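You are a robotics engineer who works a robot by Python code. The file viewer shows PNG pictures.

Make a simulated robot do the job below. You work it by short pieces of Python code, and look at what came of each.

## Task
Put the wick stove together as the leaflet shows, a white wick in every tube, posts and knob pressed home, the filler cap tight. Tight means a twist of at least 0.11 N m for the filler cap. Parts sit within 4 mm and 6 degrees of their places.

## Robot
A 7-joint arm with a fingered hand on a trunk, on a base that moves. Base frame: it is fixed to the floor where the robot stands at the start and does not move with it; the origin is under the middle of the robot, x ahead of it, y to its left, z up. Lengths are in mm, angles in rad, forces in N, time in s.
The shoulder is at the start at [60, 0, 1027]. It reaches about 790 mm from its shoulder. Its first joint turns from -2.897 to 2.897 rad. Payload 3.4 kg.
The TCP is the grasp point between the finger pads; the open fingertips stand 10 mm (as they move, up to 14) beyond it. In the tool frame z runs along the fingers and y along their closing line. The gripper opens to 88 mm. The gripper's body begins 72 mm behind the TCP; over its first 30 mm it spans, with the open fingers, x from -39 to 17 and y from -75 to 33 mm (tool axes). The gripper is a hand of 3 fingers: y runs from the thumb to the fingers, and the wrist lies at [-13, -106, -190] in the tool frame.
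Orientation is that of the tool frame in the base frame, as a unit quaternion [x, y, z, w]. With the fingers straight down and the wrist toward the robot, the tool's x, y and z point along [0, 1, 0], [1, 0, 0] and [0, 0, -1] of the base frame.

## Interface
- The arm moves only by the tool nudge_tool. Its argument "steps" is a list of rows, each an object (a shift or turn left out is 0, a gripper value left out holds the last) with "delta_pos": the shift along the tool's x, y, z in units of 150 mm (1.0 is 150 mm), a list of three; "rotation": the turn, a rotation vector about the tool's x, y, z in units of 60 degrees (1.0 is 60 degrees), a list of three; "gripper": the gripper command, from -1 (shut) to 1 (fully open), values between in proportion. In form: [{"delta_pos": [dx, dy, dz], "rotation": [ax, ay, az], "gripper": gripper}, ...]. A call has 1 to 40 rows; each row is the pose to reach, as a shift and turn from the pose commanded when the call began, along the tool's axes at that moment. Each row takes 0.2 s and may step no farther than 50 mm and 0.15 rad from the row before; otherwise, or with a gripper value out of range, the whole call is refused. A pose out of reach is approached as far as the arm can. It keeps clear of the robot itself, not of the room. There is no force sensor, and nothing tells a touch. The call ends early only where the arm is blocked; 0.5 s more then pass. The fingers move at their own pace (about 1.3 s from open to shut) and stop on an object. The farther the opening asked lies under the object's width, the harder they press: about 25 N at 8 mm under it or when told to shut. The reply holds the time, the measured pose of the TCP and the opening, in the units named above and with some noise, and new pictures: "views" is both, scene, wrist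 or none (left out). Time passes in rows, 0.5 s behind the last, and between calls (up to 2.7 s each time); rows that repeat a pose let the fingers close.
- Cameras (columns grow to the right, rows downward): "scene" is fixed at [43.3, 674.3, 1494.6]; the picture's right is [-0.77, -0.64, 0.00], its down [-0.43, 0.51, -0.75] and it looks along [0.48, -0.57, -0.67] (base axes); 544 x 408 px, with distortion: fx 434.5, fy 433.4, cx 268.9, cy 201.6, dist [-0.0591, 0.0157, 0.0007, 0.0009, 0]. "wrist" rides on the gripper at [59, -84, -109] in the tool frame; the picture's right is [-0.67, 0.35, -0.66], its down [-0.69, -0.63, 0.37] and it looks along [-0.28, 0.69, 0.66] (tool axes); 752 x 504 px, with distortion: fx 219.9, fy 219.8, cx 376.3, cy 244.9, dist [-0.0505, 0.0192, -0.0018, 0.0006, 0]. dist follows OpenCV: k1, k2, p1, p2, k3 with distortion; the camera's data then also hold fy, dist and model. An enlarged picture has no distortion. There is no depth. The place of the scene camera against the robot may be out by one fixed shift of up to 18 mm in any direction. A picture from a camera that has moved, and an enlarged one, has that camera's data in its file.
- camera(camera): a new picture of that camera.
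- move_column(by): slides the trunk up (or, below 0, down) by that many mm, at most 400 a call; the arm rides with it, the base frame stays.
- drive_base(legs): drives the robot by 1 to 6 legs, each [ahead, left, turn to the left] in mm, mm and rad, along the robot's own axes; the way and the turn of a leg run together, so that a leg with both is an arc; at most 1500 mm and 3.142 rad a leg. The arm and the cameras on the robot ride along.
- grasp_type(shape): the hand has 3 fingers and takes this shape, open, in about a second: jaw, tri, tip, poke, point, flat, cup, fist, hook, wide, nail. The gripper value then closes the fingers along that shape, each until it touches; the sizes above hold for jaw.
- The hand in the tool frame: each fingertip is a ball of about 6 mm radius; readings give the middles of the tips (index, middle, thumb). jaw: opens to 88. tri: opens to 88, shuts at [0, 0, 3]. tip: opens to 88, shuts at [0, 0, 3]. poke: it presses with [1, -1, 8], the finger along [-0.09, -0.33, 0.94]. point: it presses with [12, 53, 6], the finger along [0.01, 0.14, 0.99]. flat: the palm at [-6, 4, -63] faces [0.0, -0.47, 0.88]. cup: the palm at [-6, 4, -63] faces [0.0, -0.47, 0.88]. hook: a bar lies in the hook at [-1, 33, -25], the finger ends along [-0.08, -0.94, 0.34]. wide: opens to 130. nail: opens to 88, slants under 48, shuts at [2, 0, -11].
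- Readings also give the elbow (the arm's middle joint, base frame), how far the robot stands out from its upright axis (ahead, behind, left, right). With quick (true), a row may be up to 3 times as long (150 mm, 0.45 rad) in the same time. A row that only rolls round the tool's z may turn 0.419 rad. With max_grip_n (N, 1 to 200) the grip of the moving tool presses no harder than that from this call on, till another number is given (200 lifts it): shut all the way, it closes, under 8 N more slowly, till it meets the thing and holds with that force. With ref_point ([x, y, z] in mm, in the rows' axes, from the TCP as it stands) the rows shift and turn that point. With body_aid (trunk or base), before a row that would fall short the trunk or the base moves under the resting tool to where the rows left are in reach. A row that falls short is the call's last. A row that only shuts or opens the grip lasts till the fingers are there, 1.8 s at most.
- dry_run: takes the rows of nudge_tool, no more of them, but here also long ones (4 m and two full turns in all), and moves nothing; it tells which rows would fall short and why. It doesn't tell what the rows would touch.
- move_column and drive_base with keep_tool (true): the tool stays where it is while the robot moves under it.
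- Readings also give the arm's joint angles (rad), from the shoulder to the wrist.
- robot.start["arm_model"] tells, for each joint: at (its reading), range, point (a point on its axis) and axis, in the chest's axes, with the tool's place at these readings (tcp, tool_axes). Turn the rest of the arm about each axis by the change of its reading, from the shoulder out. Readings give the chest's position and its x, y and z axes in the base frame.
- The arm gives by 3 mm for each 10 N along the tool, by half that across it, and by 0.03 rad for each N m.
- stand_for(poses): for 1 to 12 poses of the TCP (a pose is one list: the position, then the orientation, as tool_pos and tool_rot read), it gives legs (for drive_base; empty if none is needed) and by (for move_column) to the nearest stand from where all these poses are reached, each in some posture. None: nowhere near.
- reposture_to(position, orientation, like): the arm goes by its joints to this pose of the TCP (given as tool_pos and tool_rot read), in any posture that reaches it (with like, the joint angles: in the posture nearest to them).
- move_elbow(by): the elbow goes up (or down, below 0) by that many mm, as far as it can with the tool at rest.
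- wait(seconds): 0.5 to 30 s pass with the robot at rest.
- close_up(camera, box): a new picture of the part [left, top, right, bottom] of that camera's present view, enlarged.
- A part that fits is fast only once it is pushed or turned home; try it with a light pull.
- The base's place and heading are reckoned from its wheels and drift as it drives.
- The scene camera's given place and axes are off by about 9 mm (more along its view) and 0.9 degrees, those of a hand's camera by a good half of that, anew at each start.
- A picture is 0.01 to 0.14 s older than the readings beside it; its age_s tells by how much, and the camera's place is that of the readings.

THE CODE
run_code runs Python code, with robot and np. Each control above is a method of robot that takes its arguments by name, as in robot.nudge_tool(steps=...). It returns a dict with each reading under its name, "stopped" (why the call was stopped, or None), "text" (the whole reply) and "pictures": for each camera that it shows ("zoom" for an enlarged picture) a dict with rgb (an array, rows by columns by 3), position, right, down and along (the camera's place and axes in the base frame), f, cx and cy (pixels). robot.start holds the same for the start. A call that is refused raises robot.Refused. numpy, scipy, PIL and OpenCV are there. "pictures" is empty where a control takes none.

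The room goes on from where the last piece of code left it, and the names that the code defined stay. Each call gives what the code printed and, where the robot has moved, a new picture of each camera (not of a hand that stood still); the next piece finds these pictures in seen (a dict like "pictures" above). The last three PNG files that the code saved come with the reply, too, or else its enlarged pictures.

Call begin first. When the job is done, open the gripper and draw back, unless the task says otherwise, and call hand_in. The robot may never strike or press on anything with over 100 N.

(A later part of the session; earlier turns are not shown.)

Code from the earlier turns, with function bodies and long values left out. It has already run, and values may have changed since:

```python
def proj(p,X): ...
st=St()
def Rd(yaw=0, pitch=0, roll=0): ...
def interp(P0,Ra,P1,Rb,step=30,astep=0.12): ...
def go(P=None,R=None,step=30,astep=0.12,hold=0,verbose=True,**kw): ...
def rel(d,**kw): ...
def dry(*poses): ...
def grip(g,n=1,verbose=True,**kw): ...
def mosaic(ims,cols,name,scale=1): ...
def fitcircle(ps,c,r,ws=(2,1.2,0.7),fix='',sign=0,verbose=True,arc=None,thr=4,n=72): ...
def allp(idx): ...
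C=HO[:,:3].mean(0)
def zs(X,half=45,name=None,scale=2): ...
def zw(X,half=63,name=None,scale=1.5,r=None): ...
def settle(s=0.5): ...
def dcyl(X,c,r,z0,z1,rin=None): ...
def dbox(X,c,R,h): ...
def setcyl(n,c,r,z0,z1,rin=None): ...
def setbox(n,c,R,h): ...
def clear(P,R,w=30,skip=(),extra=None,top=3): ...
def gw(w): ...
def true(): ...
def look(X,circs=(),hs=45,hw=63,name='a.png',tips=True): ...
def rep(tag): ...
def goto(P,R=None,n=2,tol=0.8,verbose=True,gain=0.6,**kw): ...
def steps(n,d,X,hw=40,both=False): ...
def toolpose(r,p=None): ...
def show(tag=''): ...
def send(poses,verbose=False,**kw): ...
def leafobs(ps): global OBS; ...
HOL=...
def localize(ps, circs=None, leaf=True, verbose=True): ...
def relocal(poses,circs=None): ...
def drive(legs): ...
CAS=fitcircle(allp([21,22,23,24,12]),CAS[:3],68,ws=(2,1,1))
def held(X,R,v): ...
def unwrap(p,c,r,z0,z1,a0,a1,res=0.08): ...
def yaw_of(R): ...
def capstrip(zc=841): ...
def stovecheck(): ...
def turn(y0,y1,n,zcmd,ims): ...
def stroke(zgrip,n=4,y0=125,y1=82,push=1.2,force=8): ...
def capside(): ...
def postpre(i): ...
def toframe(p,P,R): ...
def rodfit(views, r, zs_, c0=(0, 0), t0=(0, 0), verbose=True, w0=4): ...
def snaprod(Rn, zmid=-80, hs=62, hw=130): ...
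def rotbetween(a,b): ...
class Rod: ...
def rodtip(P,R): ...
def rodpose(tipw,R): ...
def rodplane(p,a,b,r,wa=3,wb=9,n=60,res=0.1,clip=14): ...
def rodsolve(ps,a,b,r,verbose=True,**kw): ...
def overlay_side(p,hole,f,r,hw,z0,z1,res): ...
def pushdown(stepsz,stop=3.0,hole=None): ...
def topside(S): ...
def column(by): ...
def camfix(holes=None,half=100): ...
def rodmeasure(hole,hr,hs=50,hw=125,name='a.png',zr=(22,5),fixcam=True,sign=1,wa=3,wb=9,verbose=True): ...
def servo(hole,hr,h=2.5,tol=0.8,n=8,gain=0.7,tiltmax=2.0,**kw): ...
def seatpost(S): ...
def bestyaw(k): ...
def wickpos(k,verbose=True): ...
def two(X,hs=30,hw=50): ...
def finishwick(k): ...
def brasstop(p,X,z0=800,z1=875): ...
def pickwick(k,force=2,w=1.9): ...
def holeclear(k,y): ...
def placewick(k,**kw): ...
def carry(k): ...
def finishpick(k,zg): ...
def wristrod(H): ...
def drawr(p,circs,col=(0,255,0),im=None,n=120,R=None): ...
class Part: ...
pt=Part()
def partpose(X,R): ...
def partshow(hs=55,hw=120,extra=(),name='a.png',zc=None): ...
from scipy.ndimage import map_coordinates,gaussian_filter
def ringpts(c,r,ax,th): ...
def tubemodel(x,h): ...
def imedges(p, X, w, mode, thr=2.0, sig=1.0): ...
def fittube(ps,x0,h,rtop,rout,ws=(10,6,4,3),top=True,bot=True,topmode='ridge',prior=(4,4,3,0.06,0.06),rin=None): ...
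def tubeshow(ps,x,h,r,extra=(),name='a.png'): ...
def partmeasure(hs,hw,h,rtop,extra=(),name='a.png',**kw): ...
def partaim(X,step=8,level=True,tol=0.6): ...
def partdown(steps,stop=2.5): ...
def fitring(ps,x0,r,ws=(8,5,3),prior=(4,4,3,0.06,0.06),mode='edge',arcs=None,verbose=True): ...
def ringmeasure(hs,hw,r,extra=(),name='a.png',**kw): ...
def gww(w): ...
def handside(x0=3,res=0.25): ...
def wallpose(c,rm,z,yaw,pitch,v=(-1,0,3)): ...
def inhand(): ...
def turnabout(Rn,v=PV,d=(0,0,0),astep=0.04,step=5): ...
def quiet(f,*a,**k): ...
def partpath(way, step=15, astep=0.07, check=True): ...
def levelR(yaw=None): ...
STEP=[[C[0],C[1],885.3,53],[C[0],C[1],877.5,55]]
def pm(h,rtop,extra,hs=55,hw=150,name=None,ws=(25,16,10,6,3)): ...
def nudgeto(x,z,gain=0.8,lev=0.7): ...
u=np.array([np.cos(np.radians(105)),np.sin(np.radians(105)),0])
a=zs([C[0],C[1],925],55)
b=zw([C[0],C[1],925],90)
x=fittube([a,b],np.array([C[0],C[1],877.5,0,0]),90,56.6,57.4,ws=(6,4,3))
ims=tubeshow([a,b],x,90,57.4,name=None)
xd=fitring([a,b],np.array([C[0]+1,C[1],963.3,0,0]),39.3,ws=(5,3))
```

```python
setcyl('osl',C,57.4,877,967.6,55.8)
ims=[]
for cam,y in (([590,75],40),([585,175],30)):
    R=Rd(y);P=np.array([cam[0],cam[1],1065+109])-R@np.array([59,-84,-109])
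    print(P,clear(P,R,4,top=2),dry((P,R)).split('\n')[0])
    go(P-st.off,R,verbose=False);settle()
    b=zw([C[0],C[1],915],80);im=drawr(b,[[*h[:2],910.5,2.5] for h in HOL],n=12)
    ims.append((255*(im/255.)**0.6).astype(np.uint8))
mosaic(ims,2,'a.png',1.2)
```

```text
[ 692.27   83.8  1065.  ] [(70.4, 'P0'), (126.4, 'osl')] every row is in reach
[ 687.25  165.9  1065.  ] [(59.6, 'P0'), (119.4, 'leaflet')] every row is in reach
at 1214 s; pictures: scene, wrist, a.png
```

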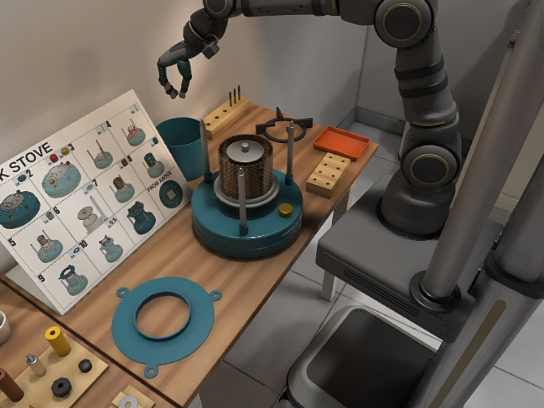

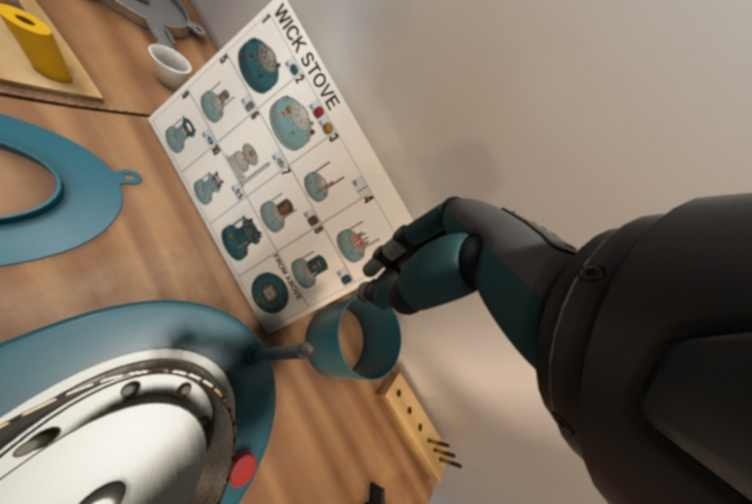

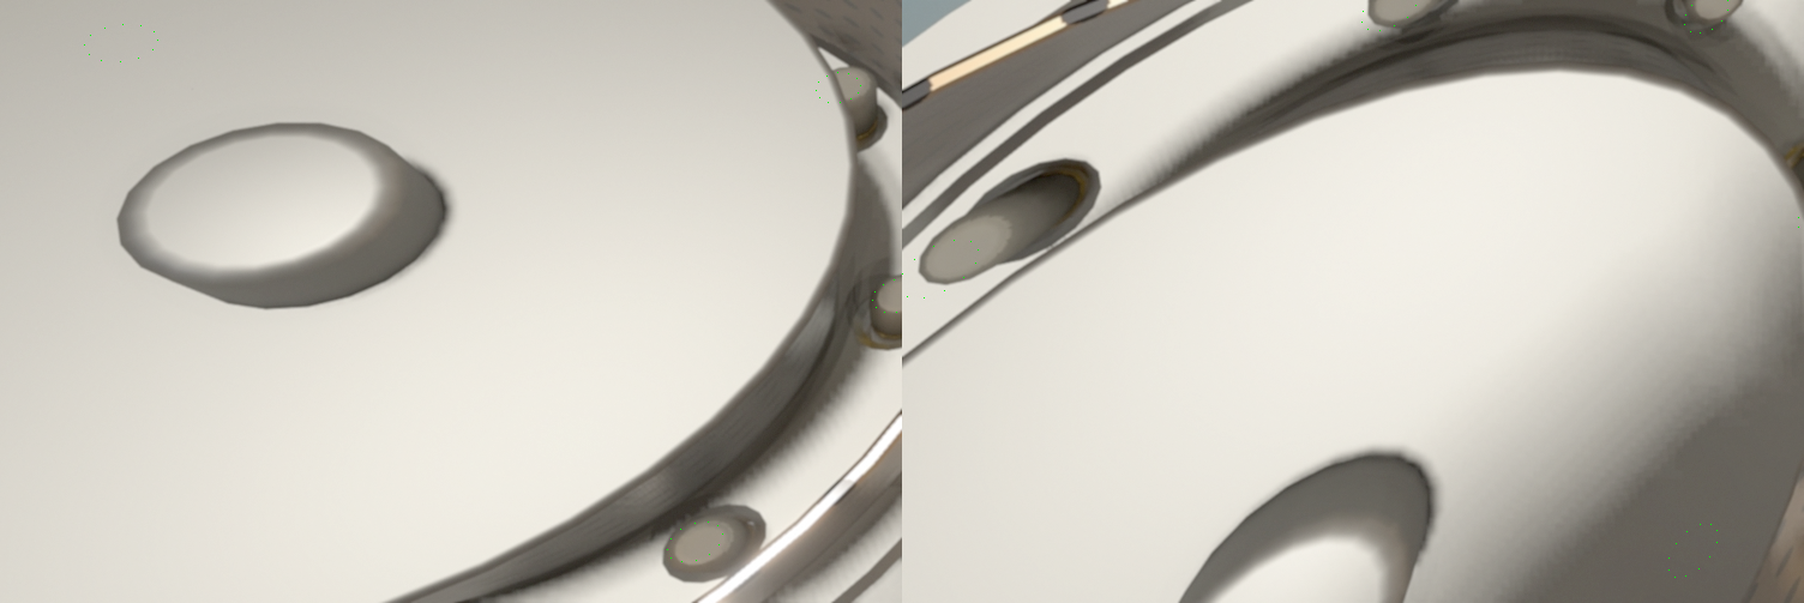

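```python
Pp,Rp=wallpose(CAS,67.2,864,40,20)
for dz in (0,40,100,200): print(clear(Pp+[0,0,dz],Rp,20,skip=('cas',),top=2))
print(dry(([700,30,1080],Rp),(Pp+[0,0,60],Rp),(Pp,Rp),(Pp+[0,-20,260],Rp)).split('\n')[0])
send([(p,r_,gw(18)) for p,r_ in interp(st.P,st.R,np.array([730,30,1070]),Rp,28,0.1)])
goto(Pp+[0,0,55],Rp,step=22)
a=zs([CAS[0],CAS[1],835],50);b=zw([CAS[0],CAS[1],835],150)
x=fittube([a,b],np.array([CAS[0],CAS[1],760,0,0]),117,67.2,68.4,ws=(8,5,3),prior=(4,4,0.3,0.005,0.005));tubeshow([a,b],x,117,68.4)
for p in (a,b): fitcircle([p],[*x[:2],877],68.4,ws=(1.5,1),fix='z')
```

```text
[(68.7, 'osl'), (75.5, 'spindle')]
[(71.8, 'osl'), (89.7, 'leaflet')]
[(100.4, 'leaflet'), (101.6, 'osl')]
[(116.0, 'wall'), (127.7, 'leaflet')]
every row is in reach
at [763.98  33.07 921.43] miss [ 0.23 -0.09 -0.39] off [3.14 5.9  0.83] aerr [ 0.89 -0.4  -0.35] w 17.2
tube [816.34  76.04 761.43] rel C [274.21 -44.27] tilt [-0.41 -0.28] med [(93, 0.29), (41, 1.01), (113, 0.31), (70, 0.25)]
circle [816.63  75.24 877.    67.92] n 53 med 0.13
circle [816.08  75.61 877.    68.44] n 51 med 0.15
at 1219 s; pictures: scene, wrist, a.png
```

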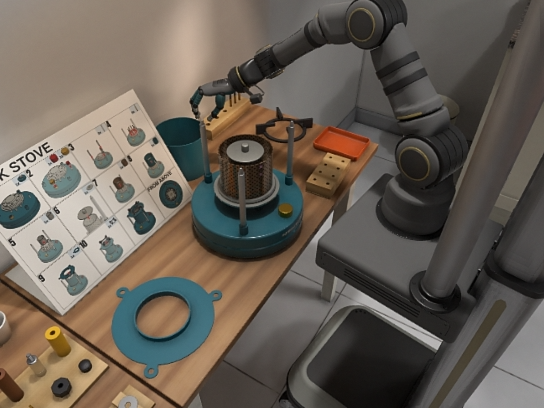

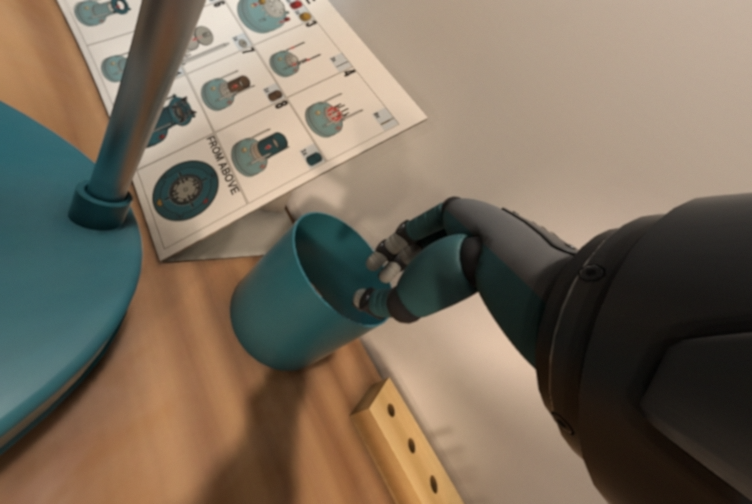

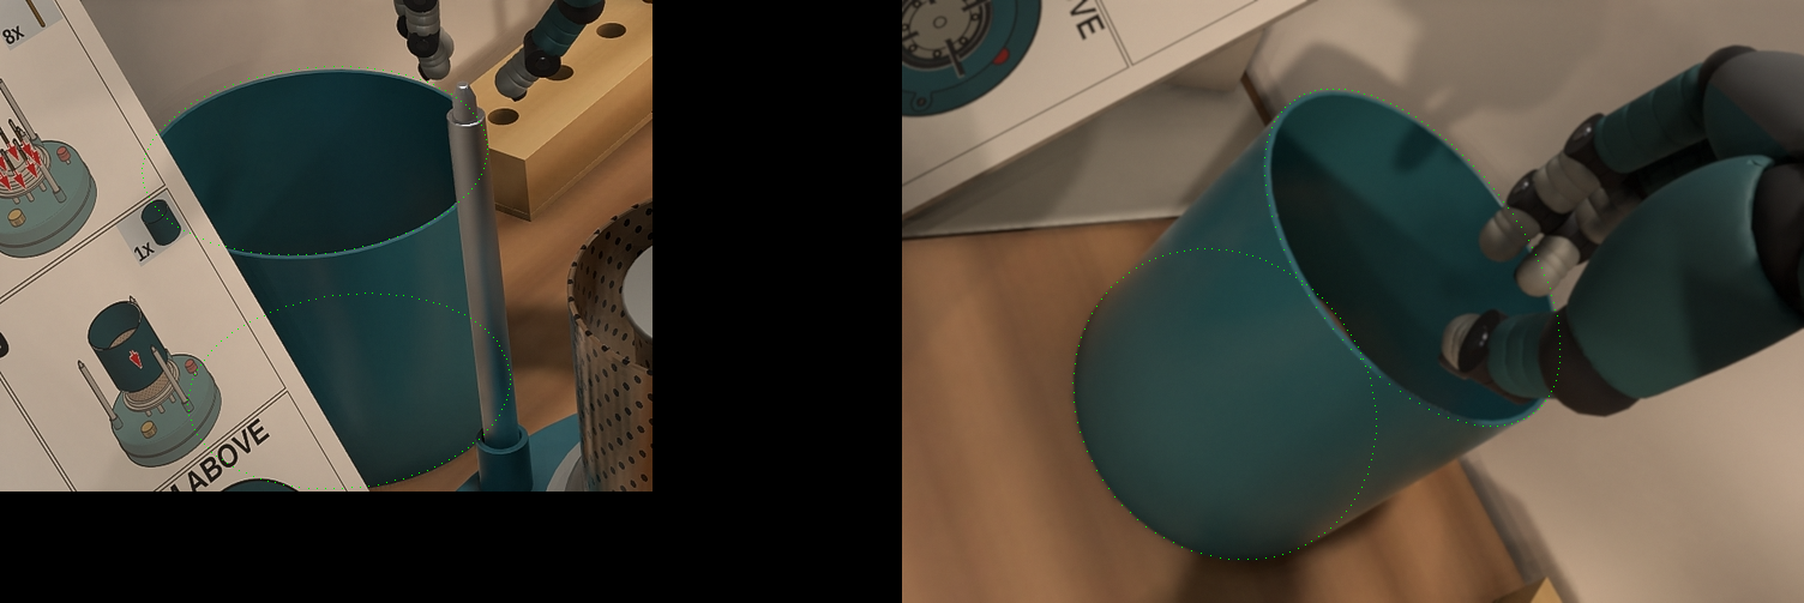

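```python
CAS=np.array([816.3,75.6,877,68.2])
Pp,Rp=wallpose(CAS,67.3,863.5,40,20)
goto(Pp+[0,0,25],Rp,step=12,verbose=False);goto(Pp,Rp,step=6)
grip(-1,max_grip_n=25,verbose=False);settle();Pg,Rg=true();print(Pg,st.r['width'],st.r['fingertips'])
pt.top=Rg.T@(np.array([*CAS[:2],877])-Pg);pt.bot=Rg.T@(np.array([*CAS[:2],760])-Pg);pt.r=68.2
x=pm(117,67.3,(),hs=52,hw=170,ws=(14,8,5,3),name='b.png')
rel([0,0,12],step=4,verbose=False)
for i in range(4):
    x=pm(117,67.3,(),hs=52,hw=170,ws=(22,14,8,5,3),name='a.png');settle(1.5)
```

```text
at [763.01  32.72 866.96] miss [-0.31  0.27  0.64] off [2.81 5.37 1.81] aerr [ 0.96 -0.38 -0.35] w 17.2
[762.34  33.03 867.41] 0.0 [[4.8, 4.4, 4.1], [-9.9, 3.8, 3.5], [0.4, -3.1, 1.0]]
1226.7 rel C [272.62 -47.51] z 762.8 tilt [0.28 0.29] dev [2.06 5.2  2.91]   droop about x 21.2  about y -0.5  rim pt [ -2.44   3.78 -12.36] [[4.8, 4.4, 4.1], [-9.9, 3.8, 3.5], [0.4, -3.1, 1.0]]
1227.9 rel C [267.46 -48.  ] z 766.0 tilt [3.46 1.86] dev [2.21 4.94 2.44]   droop about x 24.5  about y 0.4  rim pt [-1.42  4.86 -7.04] [[4.8, 4.4, 4.1], [-8.0, 4.9, 2.5], [1.6, -1.9, 1.0]]
1229.4 rel C [269.77 -47.69] z 764.9 tilt [2.38 1.5 ] dev [2.16 5.35 2.66]   droop about x 23.5  about y -0.0  rim pt [-2.04  3.57 -4.91] [[4.8, 4.4, 4.1], [-11.2, 3.8, 2.6], [1.6, -1.9, 1.0]]
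1230.9 rel C [270.1  -48.29] z 764.7 tilt [1.8  2.23] dev [2.31 5.4  2.58]   droop about x 23.5  about y -1.1  rim pt [-0.28  3.35 -4.96] [[4.8, 4.4, 4.1], [-8.3, 4.0, 2.8], [1.4, -3.3, 0.9]]
1232.4 rel C [270.08 -48.28] z 764.6 tilt [1.68 2.14] dev [2.21 5.35 2.58]   droop about x 23.4  about y -1.1  rim pt [-0.26  3.03 -4.72] [[4.7, 4.1, 2.7], [-8.3, 4.0, 2.8], [1.1, -2.5, 1.9]]
at 1234 s; pictures: scene, wrist, b.png, a.png
```

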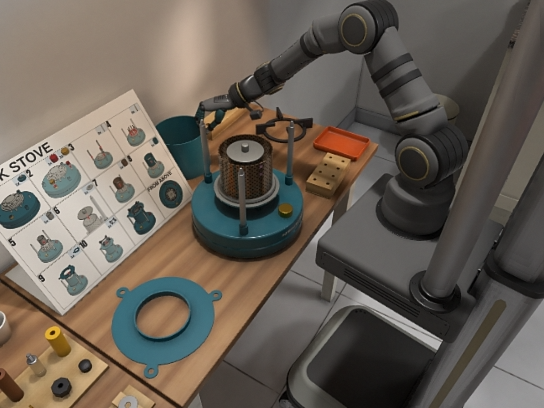

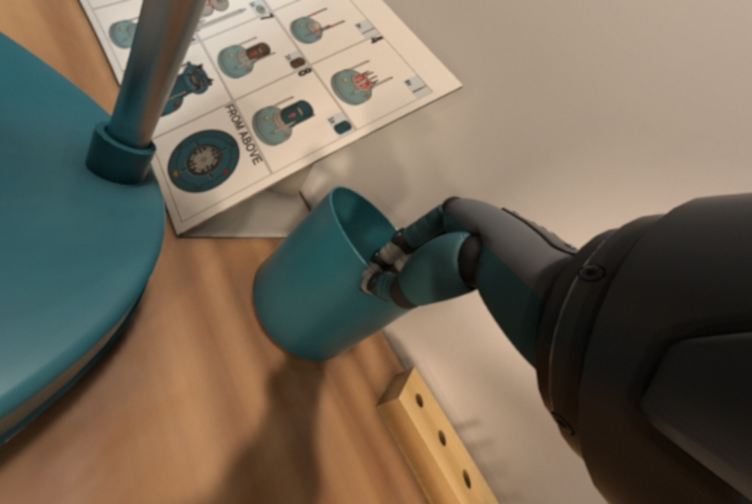

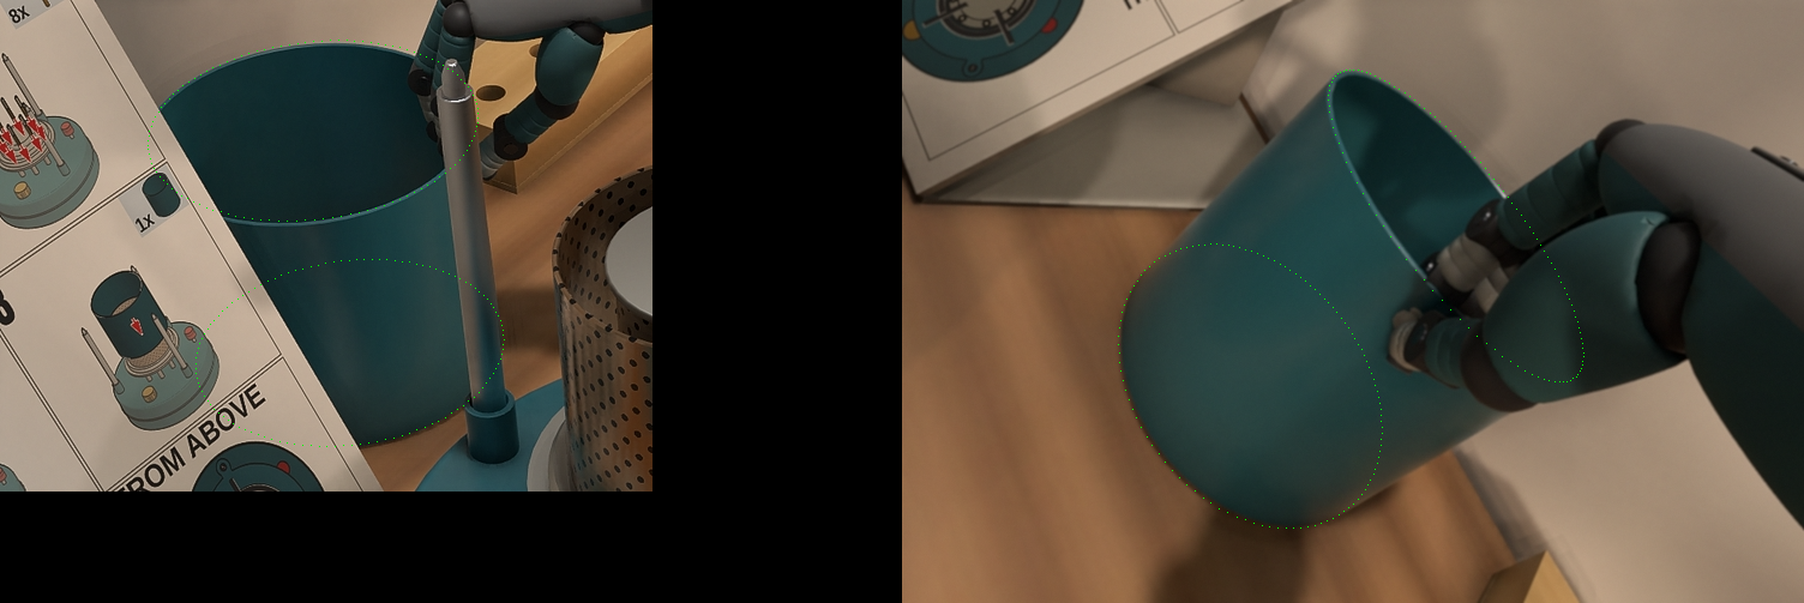

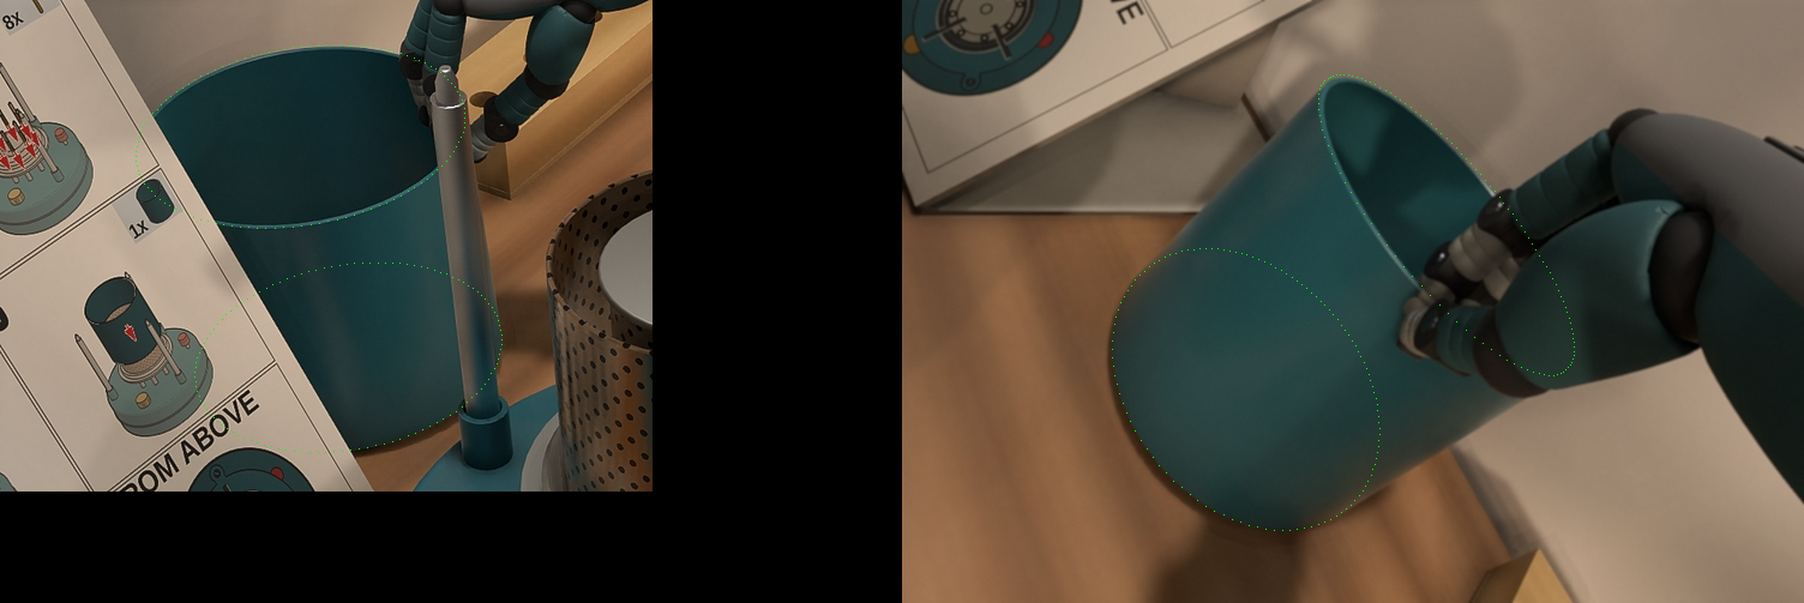

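```python
rel([0,0,-5],step=3,verbose=False);grip(gw(18),verbose=False);settle()
def standing(c,h=117,rt=67.3,ro=68.2,hs=52,hw=170,name='b.png'):
    a=zs([c[0],c[1],760+h*0.6],hs);b=zw([c[0],c[1],760+h*0.6],hw)
    x=quiet(fittube,[a,b],np.array([c[0],c[1],761,0,0]),h,rt,ro,ws=(16,10,6,3),prior=(6,6,0.3,0.005,0.005));tubeshow([a,b],x,h,ro,name=name)
    y=np.array([fitcircle([p],[*x[:2],760+h],ro,ws=(1.5,1),fix='zr',verbose=False) for p in (a,b)]);print('standing',x[:3],y[:,:2].ravel())
    return y[:,:2].mean(0)
CAS[:2]=standing(CAS)
Pp,Rp=wallpose(CAS,67.3,856,40,18)
goto(Pp,Rp,step=6)
grip(-1,max_grip_n=200,verbose=False);settle(1.0);Pg,Rg=true();print(Pg,st.r['width'],st.r['fingertips'])
pt.top=Rg.T@(np.array([*CAS[:2],877])-Pg);pt.bot=Rg.T@(np.array([*CAS[:2],760])-Pg);pt.r=68.2
x=pm(117,67.3,(),hs=52,hw=170,ws=(14,8,5,3))
for i in range(4):
    rel([0,0,4],step=2,verbose=False);x=pm(117,67.3,(),hs=52,hw=170,ws=(18,12,8,5,3))
for i in range(3):
    settle(1.5);x=pm(117,67.3,(),hs=52,hw=170,ws=(18,12,8,5,3),name='a.png')
mosaic(two(true()[0],22,45),2,'b.png',1.3)
```

```text
standing [818.27  73.18 761.2 ] [818.58  73.26 819.77  72.67]
at [765.08  29.21 858.51] miss [-1.19 -0.67 -0.34] off [2.64 5.31 2.  ] aerr [ 0.73 -0.21 -0.23] w 17.3
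[765.41  30.15 858.1 ] 0.0 [[5.1, 0.6, 2.7], [-10.6, 4.2, 3.1], [-1.9, -5.2, 1.2]]
1241.5 rel C [267.39 -42.12] z 761.4 tilt [-0.55  0.79] dev [2.81 6.2  1.77]   droop about x 18.6  about y -1.5  rim pt [ 11.36   4.01 -20.08] [[5.1, 0.6, 2.7], [-10.6, 4.2, 3.1], [-1.9, -5.2, 1.2]]
1242.3 rel C [266.64 -44.1 ] z 763.3 tilt [-0.43  1.77] dev [1.87 5.99 0.85]   droop about x 19.4  about y -2.1  rim pt [ 11.48   4.34 -19.54] [[5.1, 0.6, 2.7], [-10.6, 4.2, 3.1], [-2.7, -6.7, 2.0]]
1243.2 rel C [268.67 -44.96] z 769.0 tilt [-0.42  1.29] dev [2.42 5.51 2.25]   droop about x 19.0  about y -1.8  rim pt [  9.41   4.6  -19.5 ] [[4.6, 1.5, 3.0], [-10.6, 4.2, 3.1], [-1.0, -6.6, 1.5]]
1244.1 rel C [268.07 -45.3 ] z 773.1 tilt [-0.26  1.4 ] dev [1.61 5.48 2.53]   droop about x 19.2  about y -1.6  rim pt [  8.88   4.96 -19.45] [[4.6, 1.5, 3.0], [-10.6, 4.2, 3.1], [-1.0, -6.6, 1.5]]
1244.9 rel C [269.3 -46.2] z 777.6 tilt [-0.    0.79] dev [1.14 5.7  2.84]   droop about x 18.9  about y -1.1  rim pt [  5.53   5.1  -19.31] [[4.6, 1.5, 3.0], [-10.6, 3.7, 2.8], [-0.3, -4.7, 2.1]]
1246.4 rel C [269.61 -45.95] z 777.8 tilt [-0.15  0.74] dev [1.29 5.62 3.42]   droop about x 18.9  about y -1.2  rim pt [  5.83   4.97 -18.76] [[4.6, 1.5, 3.0], [-10.6, 3.7, 2.8], [-0.3, -4.7, 2.1]]
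1247.9 rel C [269.61 -45.95] z 777.8 tilt [-0.12  0.76] dev [1.29 5.62 3.42]   droop about x 18.9  about y -1.2  rim pt [  5.82   5.04 -18.78] [[4.6, 1.5, 3.0], [-10.6, 3.7, 2.8], [-0.3, -4.7, 2.1]]
1249.4 rel C [267.01 -42.61] z 777.9 tilt [ 0.63 -0.25] dev [1.31 5.59 3.41]   droop about x 18.8  about y 0.2  rim pt [  6.93   5.07 -18.87] [[4.6, 1.5, 3.0], [-7.5, 2.9, 3.0], [0.2, -4.9, 2.2]]
at 1249 s; pictures: scene, wrist, a.png, b.png
```

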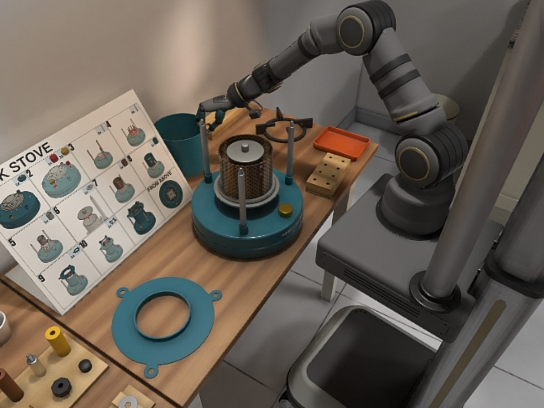

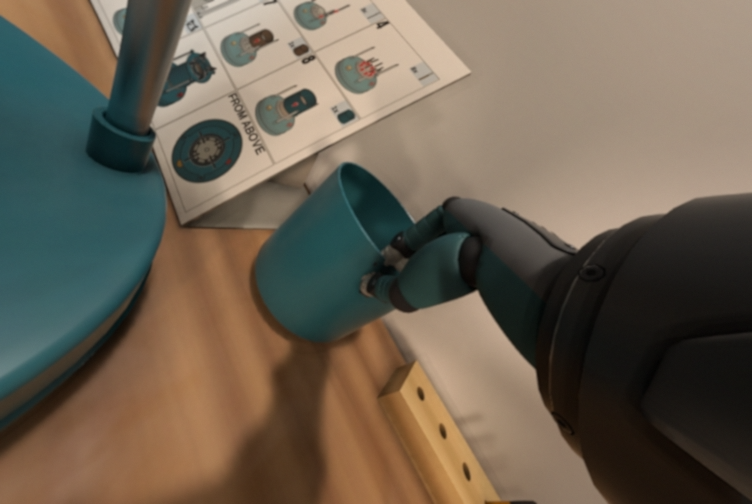

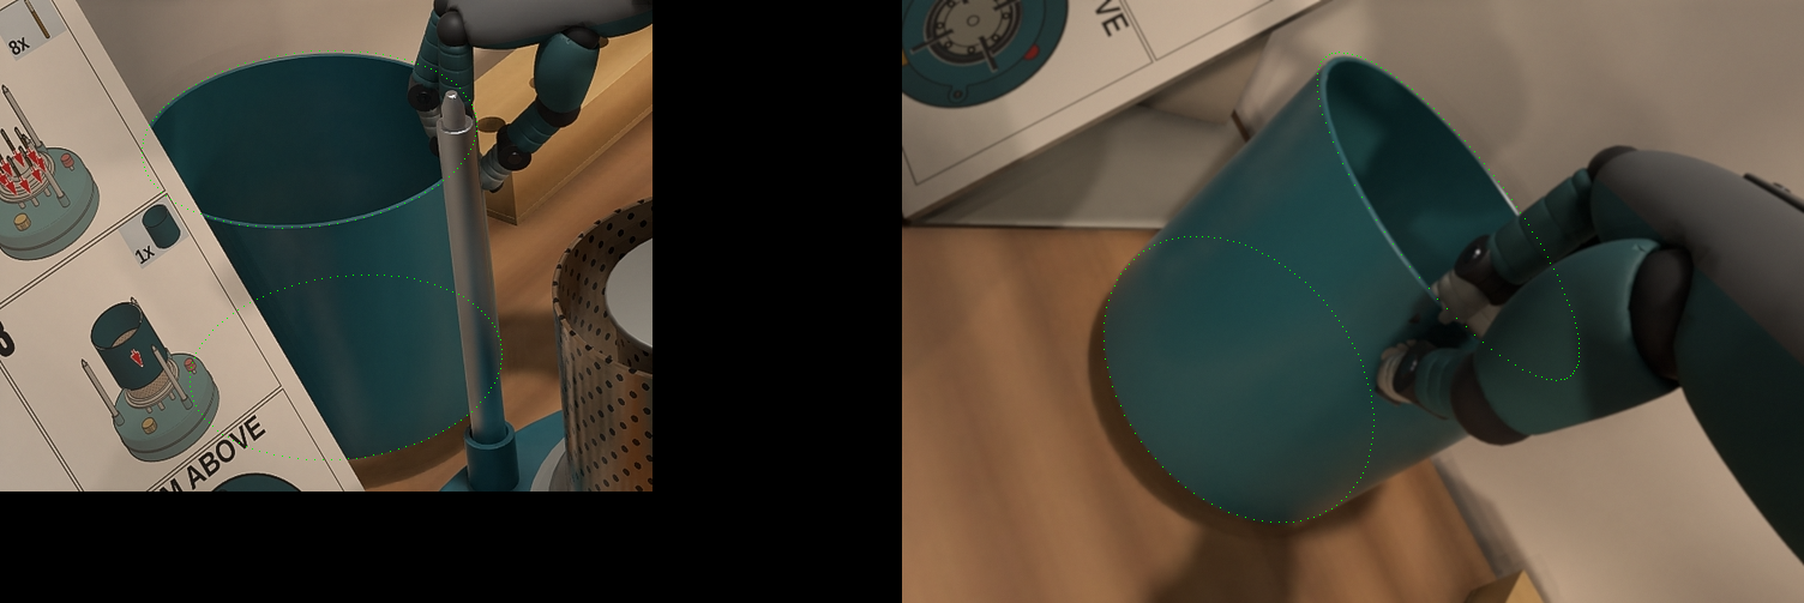

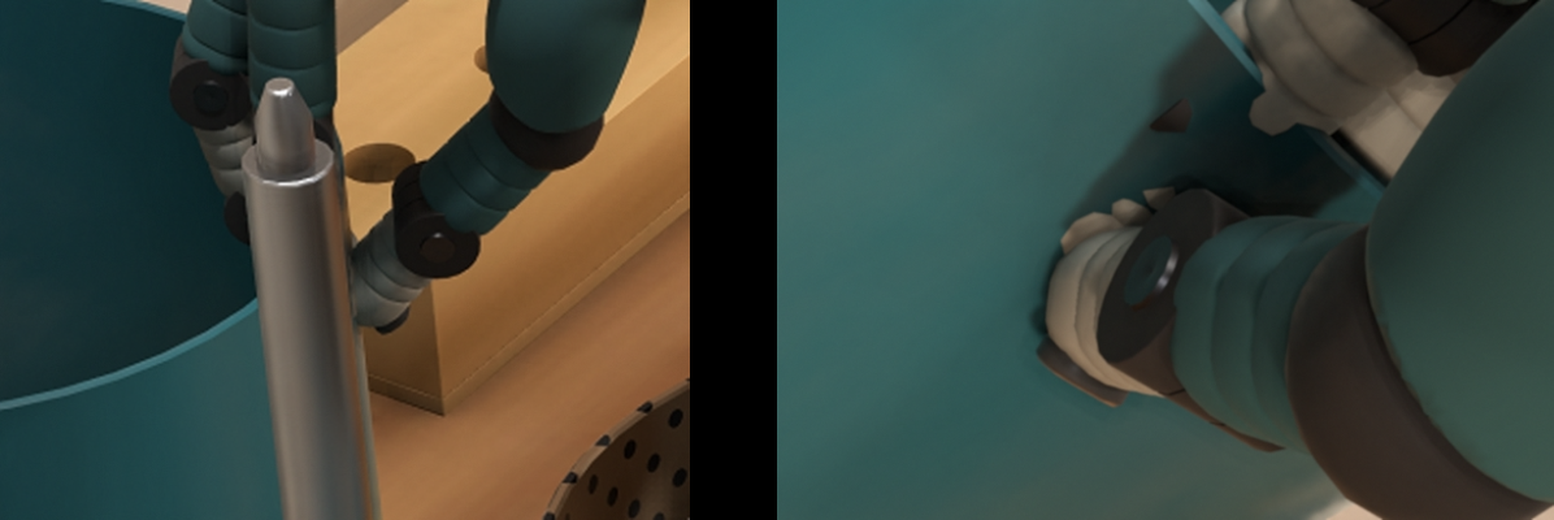

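```python
def partpts(rad=1.5):
    ax=pt.top-pt.bot;h=np.linalg.norm(ax);th=np.linspace(0,2*np.pi,48,endpoint=False)
    return np.array([[*p,rad] for t in np.linspace(0,1,7) for p in ringpts(pt.bot+ax*t,pt.r-1,ax,th)])
X0=true()[0]+true()[1]@pt.bot;Ra=levelR()
ps=partpath([([X0[0]-15,X0[1]-20,782],Ra),([720,-55,782],Ra)],step=12)
E=partpts();print(len(ps),sorted(clear(p+st.off,r_,8,skip=('cas','table'),extra=E,top=1)[0] for p,r_ in ps)[:3])
send(ps)
for i in range(5):
    x=pm(117,67.3,(),hs=55,hw=170,ws=(22,14,8,5,3),name='a.png');settle(2)
```

```text
15 [(15.0, 'leaflet'), (18.4, 'leaflet'), (22.9, 'leaflet')]
1252.9 rel C [ 178.02 -173.7 ] z 780.9 tilt [ 2.74 -3.45] dev [0.98 6.61 1.72]   droop about x 19.2  about y 4.9  rim pt [ -5.11   5.03 -16.68] [[3.7, -15.2, -3.9], [-9.2, -7.8, -2.3], [13.3, 18.3, -8.6]]
1255.9 rel C [ 181.38 -169.99] z 782.3 tilt [ 6.49 -9.63] dev [1.15 7.11 1.75]   droop about x 18.1  about y 12.3  rim pt [-21.35   6.54 -13.34] [[2.3, -15.3, -6.2], [-9.2, -7.8, -2.3], [13.3, 18.3, -8.6]]
1258.9 rel C [ 183.01 -172.36] z 781.2 tilt [ 5.94 -8.7 ] dev [1.15 7.11 1.75]   droop about x 18.3  about y 11.2  rim pt [-21.84   6.45 -12.96] [[2.3, -15.3, -6.2], [-9.2, -7.8, -2.3], [13.3, 18.3, -8.6]]
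1261.9 rel C [ 183.56 -173.22] z 780.8 tilt [ 5.77 -8.31] dev [1.2  7.11 1.75]   droop about x 18.4  about y 10.8  rim pt [-21.92   6.5  -12.89] [[2.3, -15.3, -6.2], [-9.2, -7.8, -2.3], [13.3, 18.3, -8.6]]
1264.9 rel C [ 183.58 -173.17] z 780.6 tilt [ 6.17 -8.76] dev [1.2  7.11 1.75]   droop about x 18.4  about y 11.4  rim pt [-23.27   6.43 -12.42] [[2.3, -15.3, -6.2], [-9.2, -7.8, -2.3], [13.3, 18.3, -8.6]]
at 1268 s; pictures: scene, wrist, a.png
```

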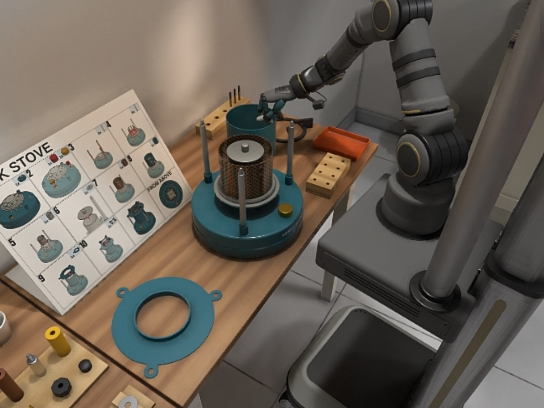

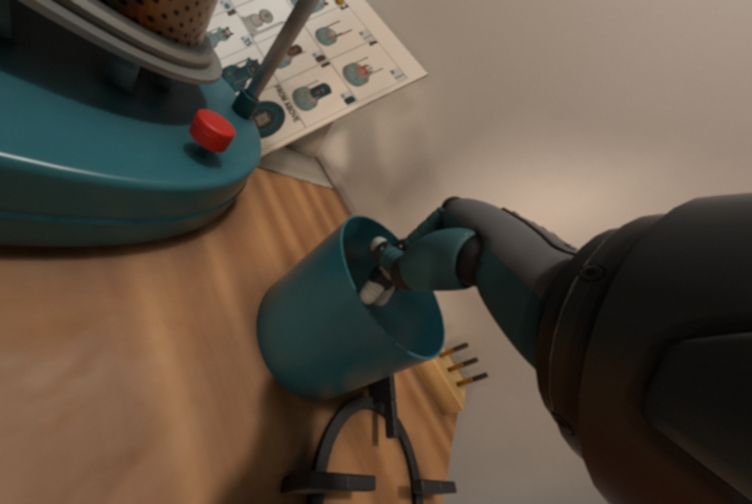

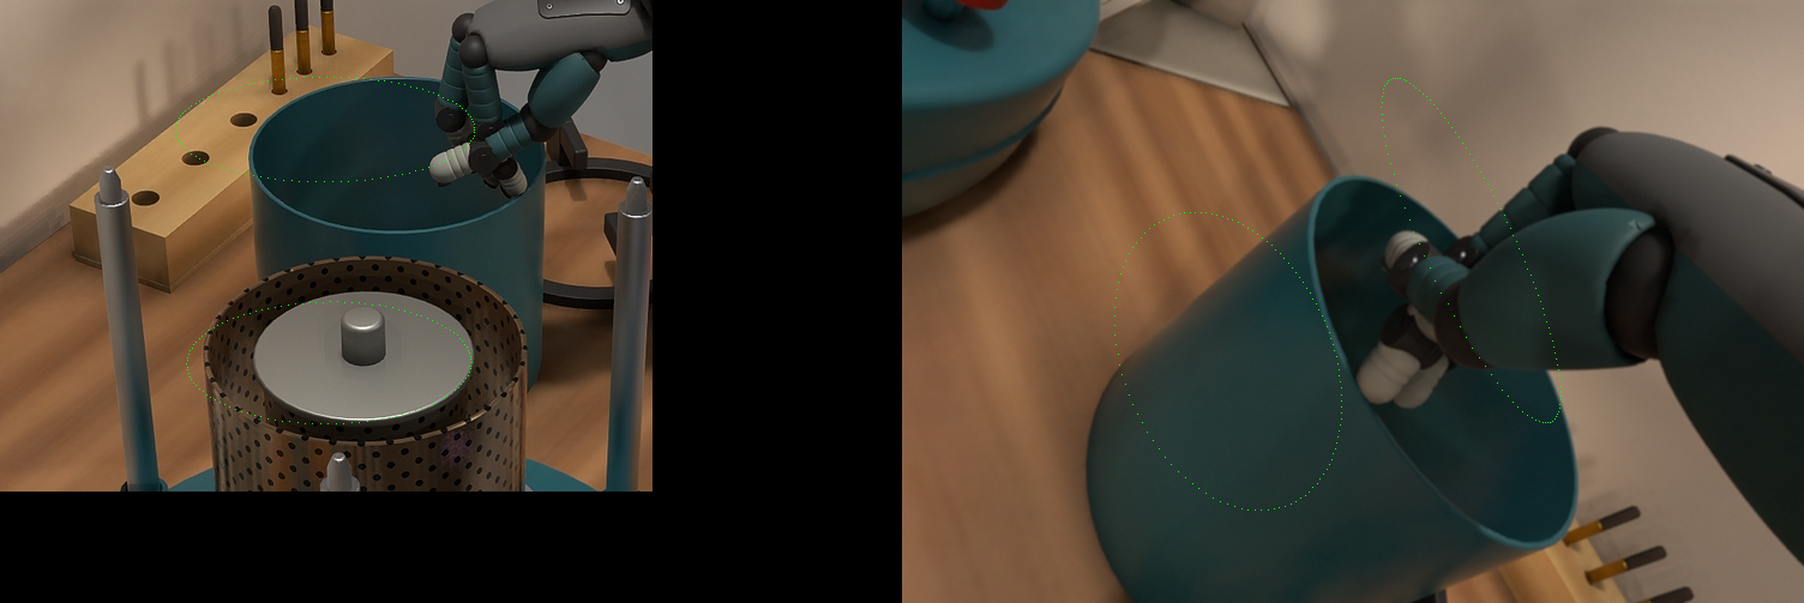

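```python
rel([0,0,45],step=8,verbose=False);grip(gw(40),max_grip_n=15,verbose=False);settle();print(st.r['fingertips'],true()[0])
a=zs([705,-75,850],55);b=zw([705,-75,830],170)
def findtube(ps,c,h,rt,span=40):
    best=[]
    th=np.linspace(0,2*np.pi,90,endpoint=False)
    G=[np.linalg.norm(np.stack(np.gradient(gaussian_filter(p['rgb'].astype(float),(2,2,0)),axis=(0,1))),axis=(0,3)) for p in ps]
    for dx in np.arange(-span,span+1,1.5):
        for dy in np.arange(-span,span+1,1.5):
            X=ringpts([c[0]+dx,c[1]+dy,760+h],rt,[0,0,1],th);s=0
            for p,g in zip(ps,G):
                uv=proj(p,X);s+=np.minimum(map_coordinates(g,[uv[:,1],uv[:,0]],order=1),6).mean()
            best.append((s,c[0]+dx,c[1]+dy))
    return np.array(max(best)[1:])
c=findtube([a,b],[705,-75],117,67.5);print(c)
CAS[:2]=standing(c,hs=55,name='a.png')
```

```text
[[5.6, 26.4, 3.6], [-8.8, 25.3, 4.2], [-0.5, -27.2, 1.4]] [ 672.09 -101.55  923.73]
[ 720.5 -100. ]
standing [718.64 -99.08 761.53] [720.05 -99.62 718.4  -99.5 ]
at 1275 s; pictures: scene, wrist, a.png
```

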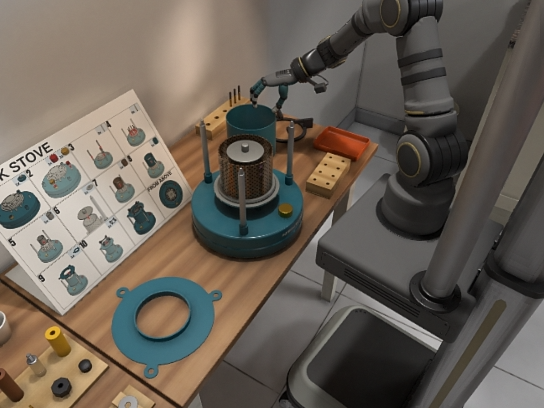

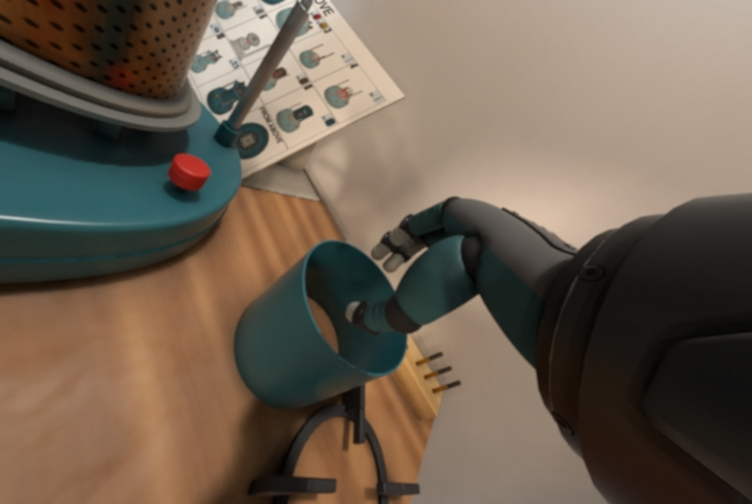

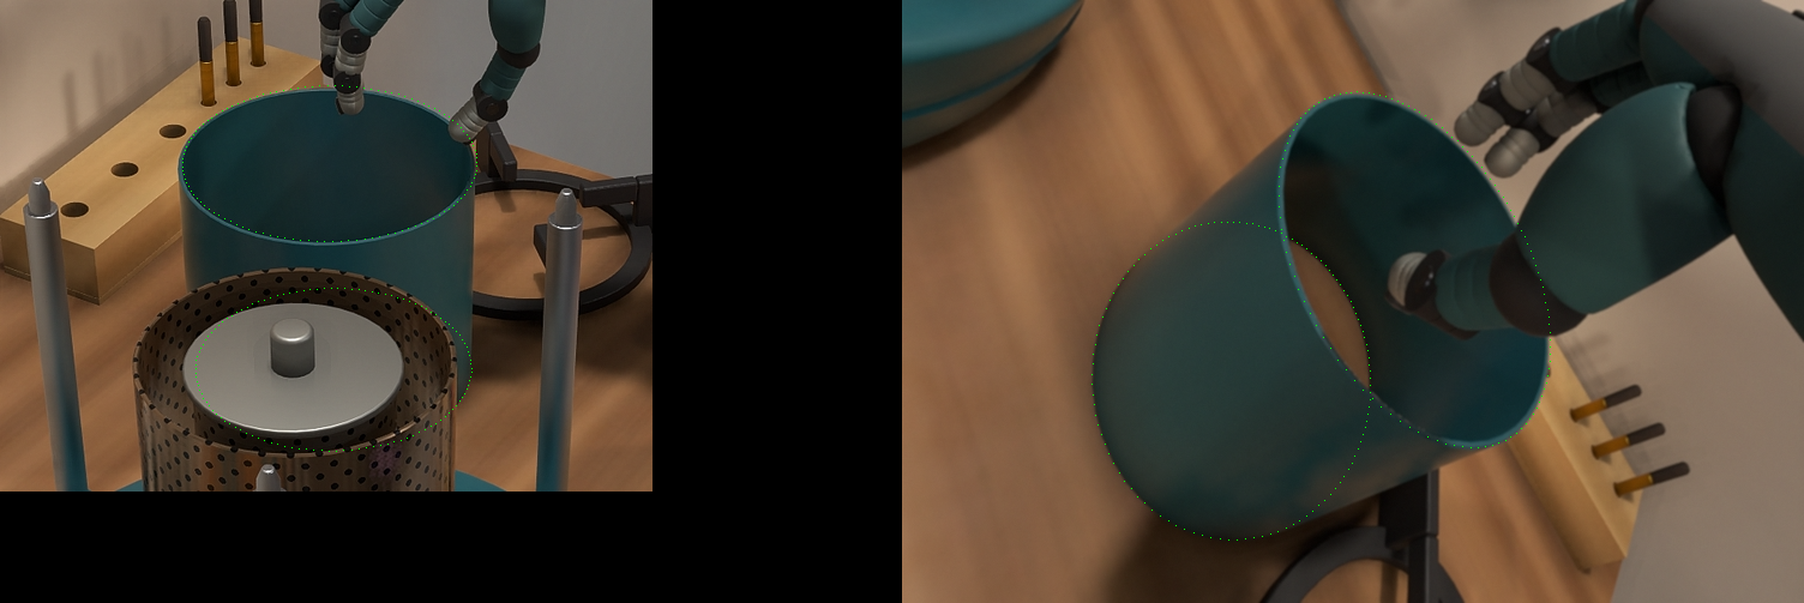

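```python
setcyl('cas',CAS,68.2,760,877,66.4)
rel([0,0,30],verbose=False)
st.r=robot.grasp_type(shape='tri');st.g=1;grip(gw(18),verbose=False)
Pp,Rp=wallpose(CAS,67.3,855,40,18,v=(0,0,3))
print(clear(Pp,Rp,18,skip=('cas',)),dry((Pp+[0,0,60],Rp),(Pp,Rp)).split('\n')[0])
goto(Pp+[0,0,50],Rp,step=15,verbose=False);goto(Pp,Rp,step=6)
def pinch(F):
    global Pg,Rg
    grip(-1,max_grip_n=F,verbose=False);settle(1.0);Pg,Rg=true();print(Pg,st.r['width'],st.r['fingertips'])
    pt.top=Rg.T@(np.array([*CAS[:2],877])-Pg);pt.bot=Rg.T@(np.array([*CAS[:2],760])-Pg);pt.r=68.2
pinch(12)
pc=lambda name=None: pm(117,67.3,(),hs=55,hw=170,ws=(18,12,8,5,3),name=name)
x=pc()
for i in range(3):
    rel([0,0,3],step=2,verbose=False);x=pc()
for i in range(4):
    settle(1.5);x=pc('a.png')
mosaic(two(true()[0],22,45),2,'b.png',1.3)
```

```text
[(48.0, 'trivet'), (84.8, 'table'), (99.5, 'tray')] every row is in reach
at [ 665.82 -144.14  857.37] miss [-1.14 -0.72 -0.48] off [0.82 5.83 0.37] aerr [ 0.67 -0.38 -0.37] w 18.3
[ 665.82 -144.1   857.19] 0.0 [[7.1, 4.4, 2.8], [-6.8, 4.8, 5.0], [-0.6, -6.0, 3.2]]
1286.8 rel C [ 170.96 -215.86] z 761.5 tilt [-0.24  0.81] dev [-0.32  5.49 -0.76]   droop about x 19.1  about y -1.0  rim pt [  9.2    7.56 -20.26] [[7.1, 4.4, 2.8], [-6.8, 4.8, 5.0], [-0.6, -6.0, 3.2]]
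1287.5 rel C [ 172.21 -217.6 ] z 762.6 tilt [0.74 1.1 ] dev [ 2.3   6.03 -0.64]   droop about x 20.0  about y -0.5  rim pt [  7.25   6.76 -19.63] [[7.1, 4.4, 2.8], [-7.7, 3.8, 3.7], [-0.8, -5.4, 1.9]]
1288.4 rel C [ 170.66 -219.7 ] z 764.4 tilt [1.78 2.14] dev [ 1.73  6.3  -1.02]   droop about x 21.4  about y -0.8  rim pt [  6.62   7.71 -20.15] [[7.1, 4.4, 2.8], [-7.7, 3.8, 3.7], [-0.8, -5.4, 1.9]]
1289.0 rel C [ 169.95 -220.86] z 765.7 tilt [2.47 2.85] dev [ 1.45  6.6  -1.45]   droop about x 22.4  about y -1.0  rim pt [  6.05   8.39 -19.64] [[7.1, 4.4, 2.8], [-8.9, 4.0, 4.1], [-0.8, -5.4, 1.9]]
1290.5 rel C [ 174.33 -226.43] z 765.7 tilt [2.81 2.47] dev [ 1.54  6.55 -1.38]   droop about x 22.4  about y -0.4  rim pt [ -2.25   8.22 -19.7 ] [[6.9, 5.9, 2.4], [-5.3, 3.1, 3.0], [0.3, -5.9, 1.3]]
1292.0 rel C [ 174.61 -226.58] z 765.6 tilt [2.78 2.48] dev [ 1.58  6.51 -1.39]   droop about x 22.4  about y -0.3  rim pt [ -2.46   8.24 -19.51] [[6.9, 5.9, 2.4], [-5.3, 3.1, 3.0], [0.3, -5.9, 1.3]]
1293.5 rel C [ 174.57 -226.35] z 765.5 tilt [2.64 2.42] dev [ 1.5   6.55 -1.4 ]   droop about x 22.2  about y -0.5  rim pt [ -2.18   8.04 -19.41] [[8.0, 5.3, 3.2], [-6.5, 2.7, 2.9], [0.4, -5.7, 2.2]]
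1295.0 rel C [ 174.5  -226.42] z 765.5 tilt [2.71 2.47] dev [ 1.5   6.55 -1.4 ]   droop about x 22.3  about y -0.5  rim pt [ -2.2    8.14 -19.45] [[8.0, 5.3, 3.2], [-6.5, 2.7, 2.9], [0.4, -5.7, 2.2]]
at 1295 s; pictures: scene, wrist, a.png, b.png
```

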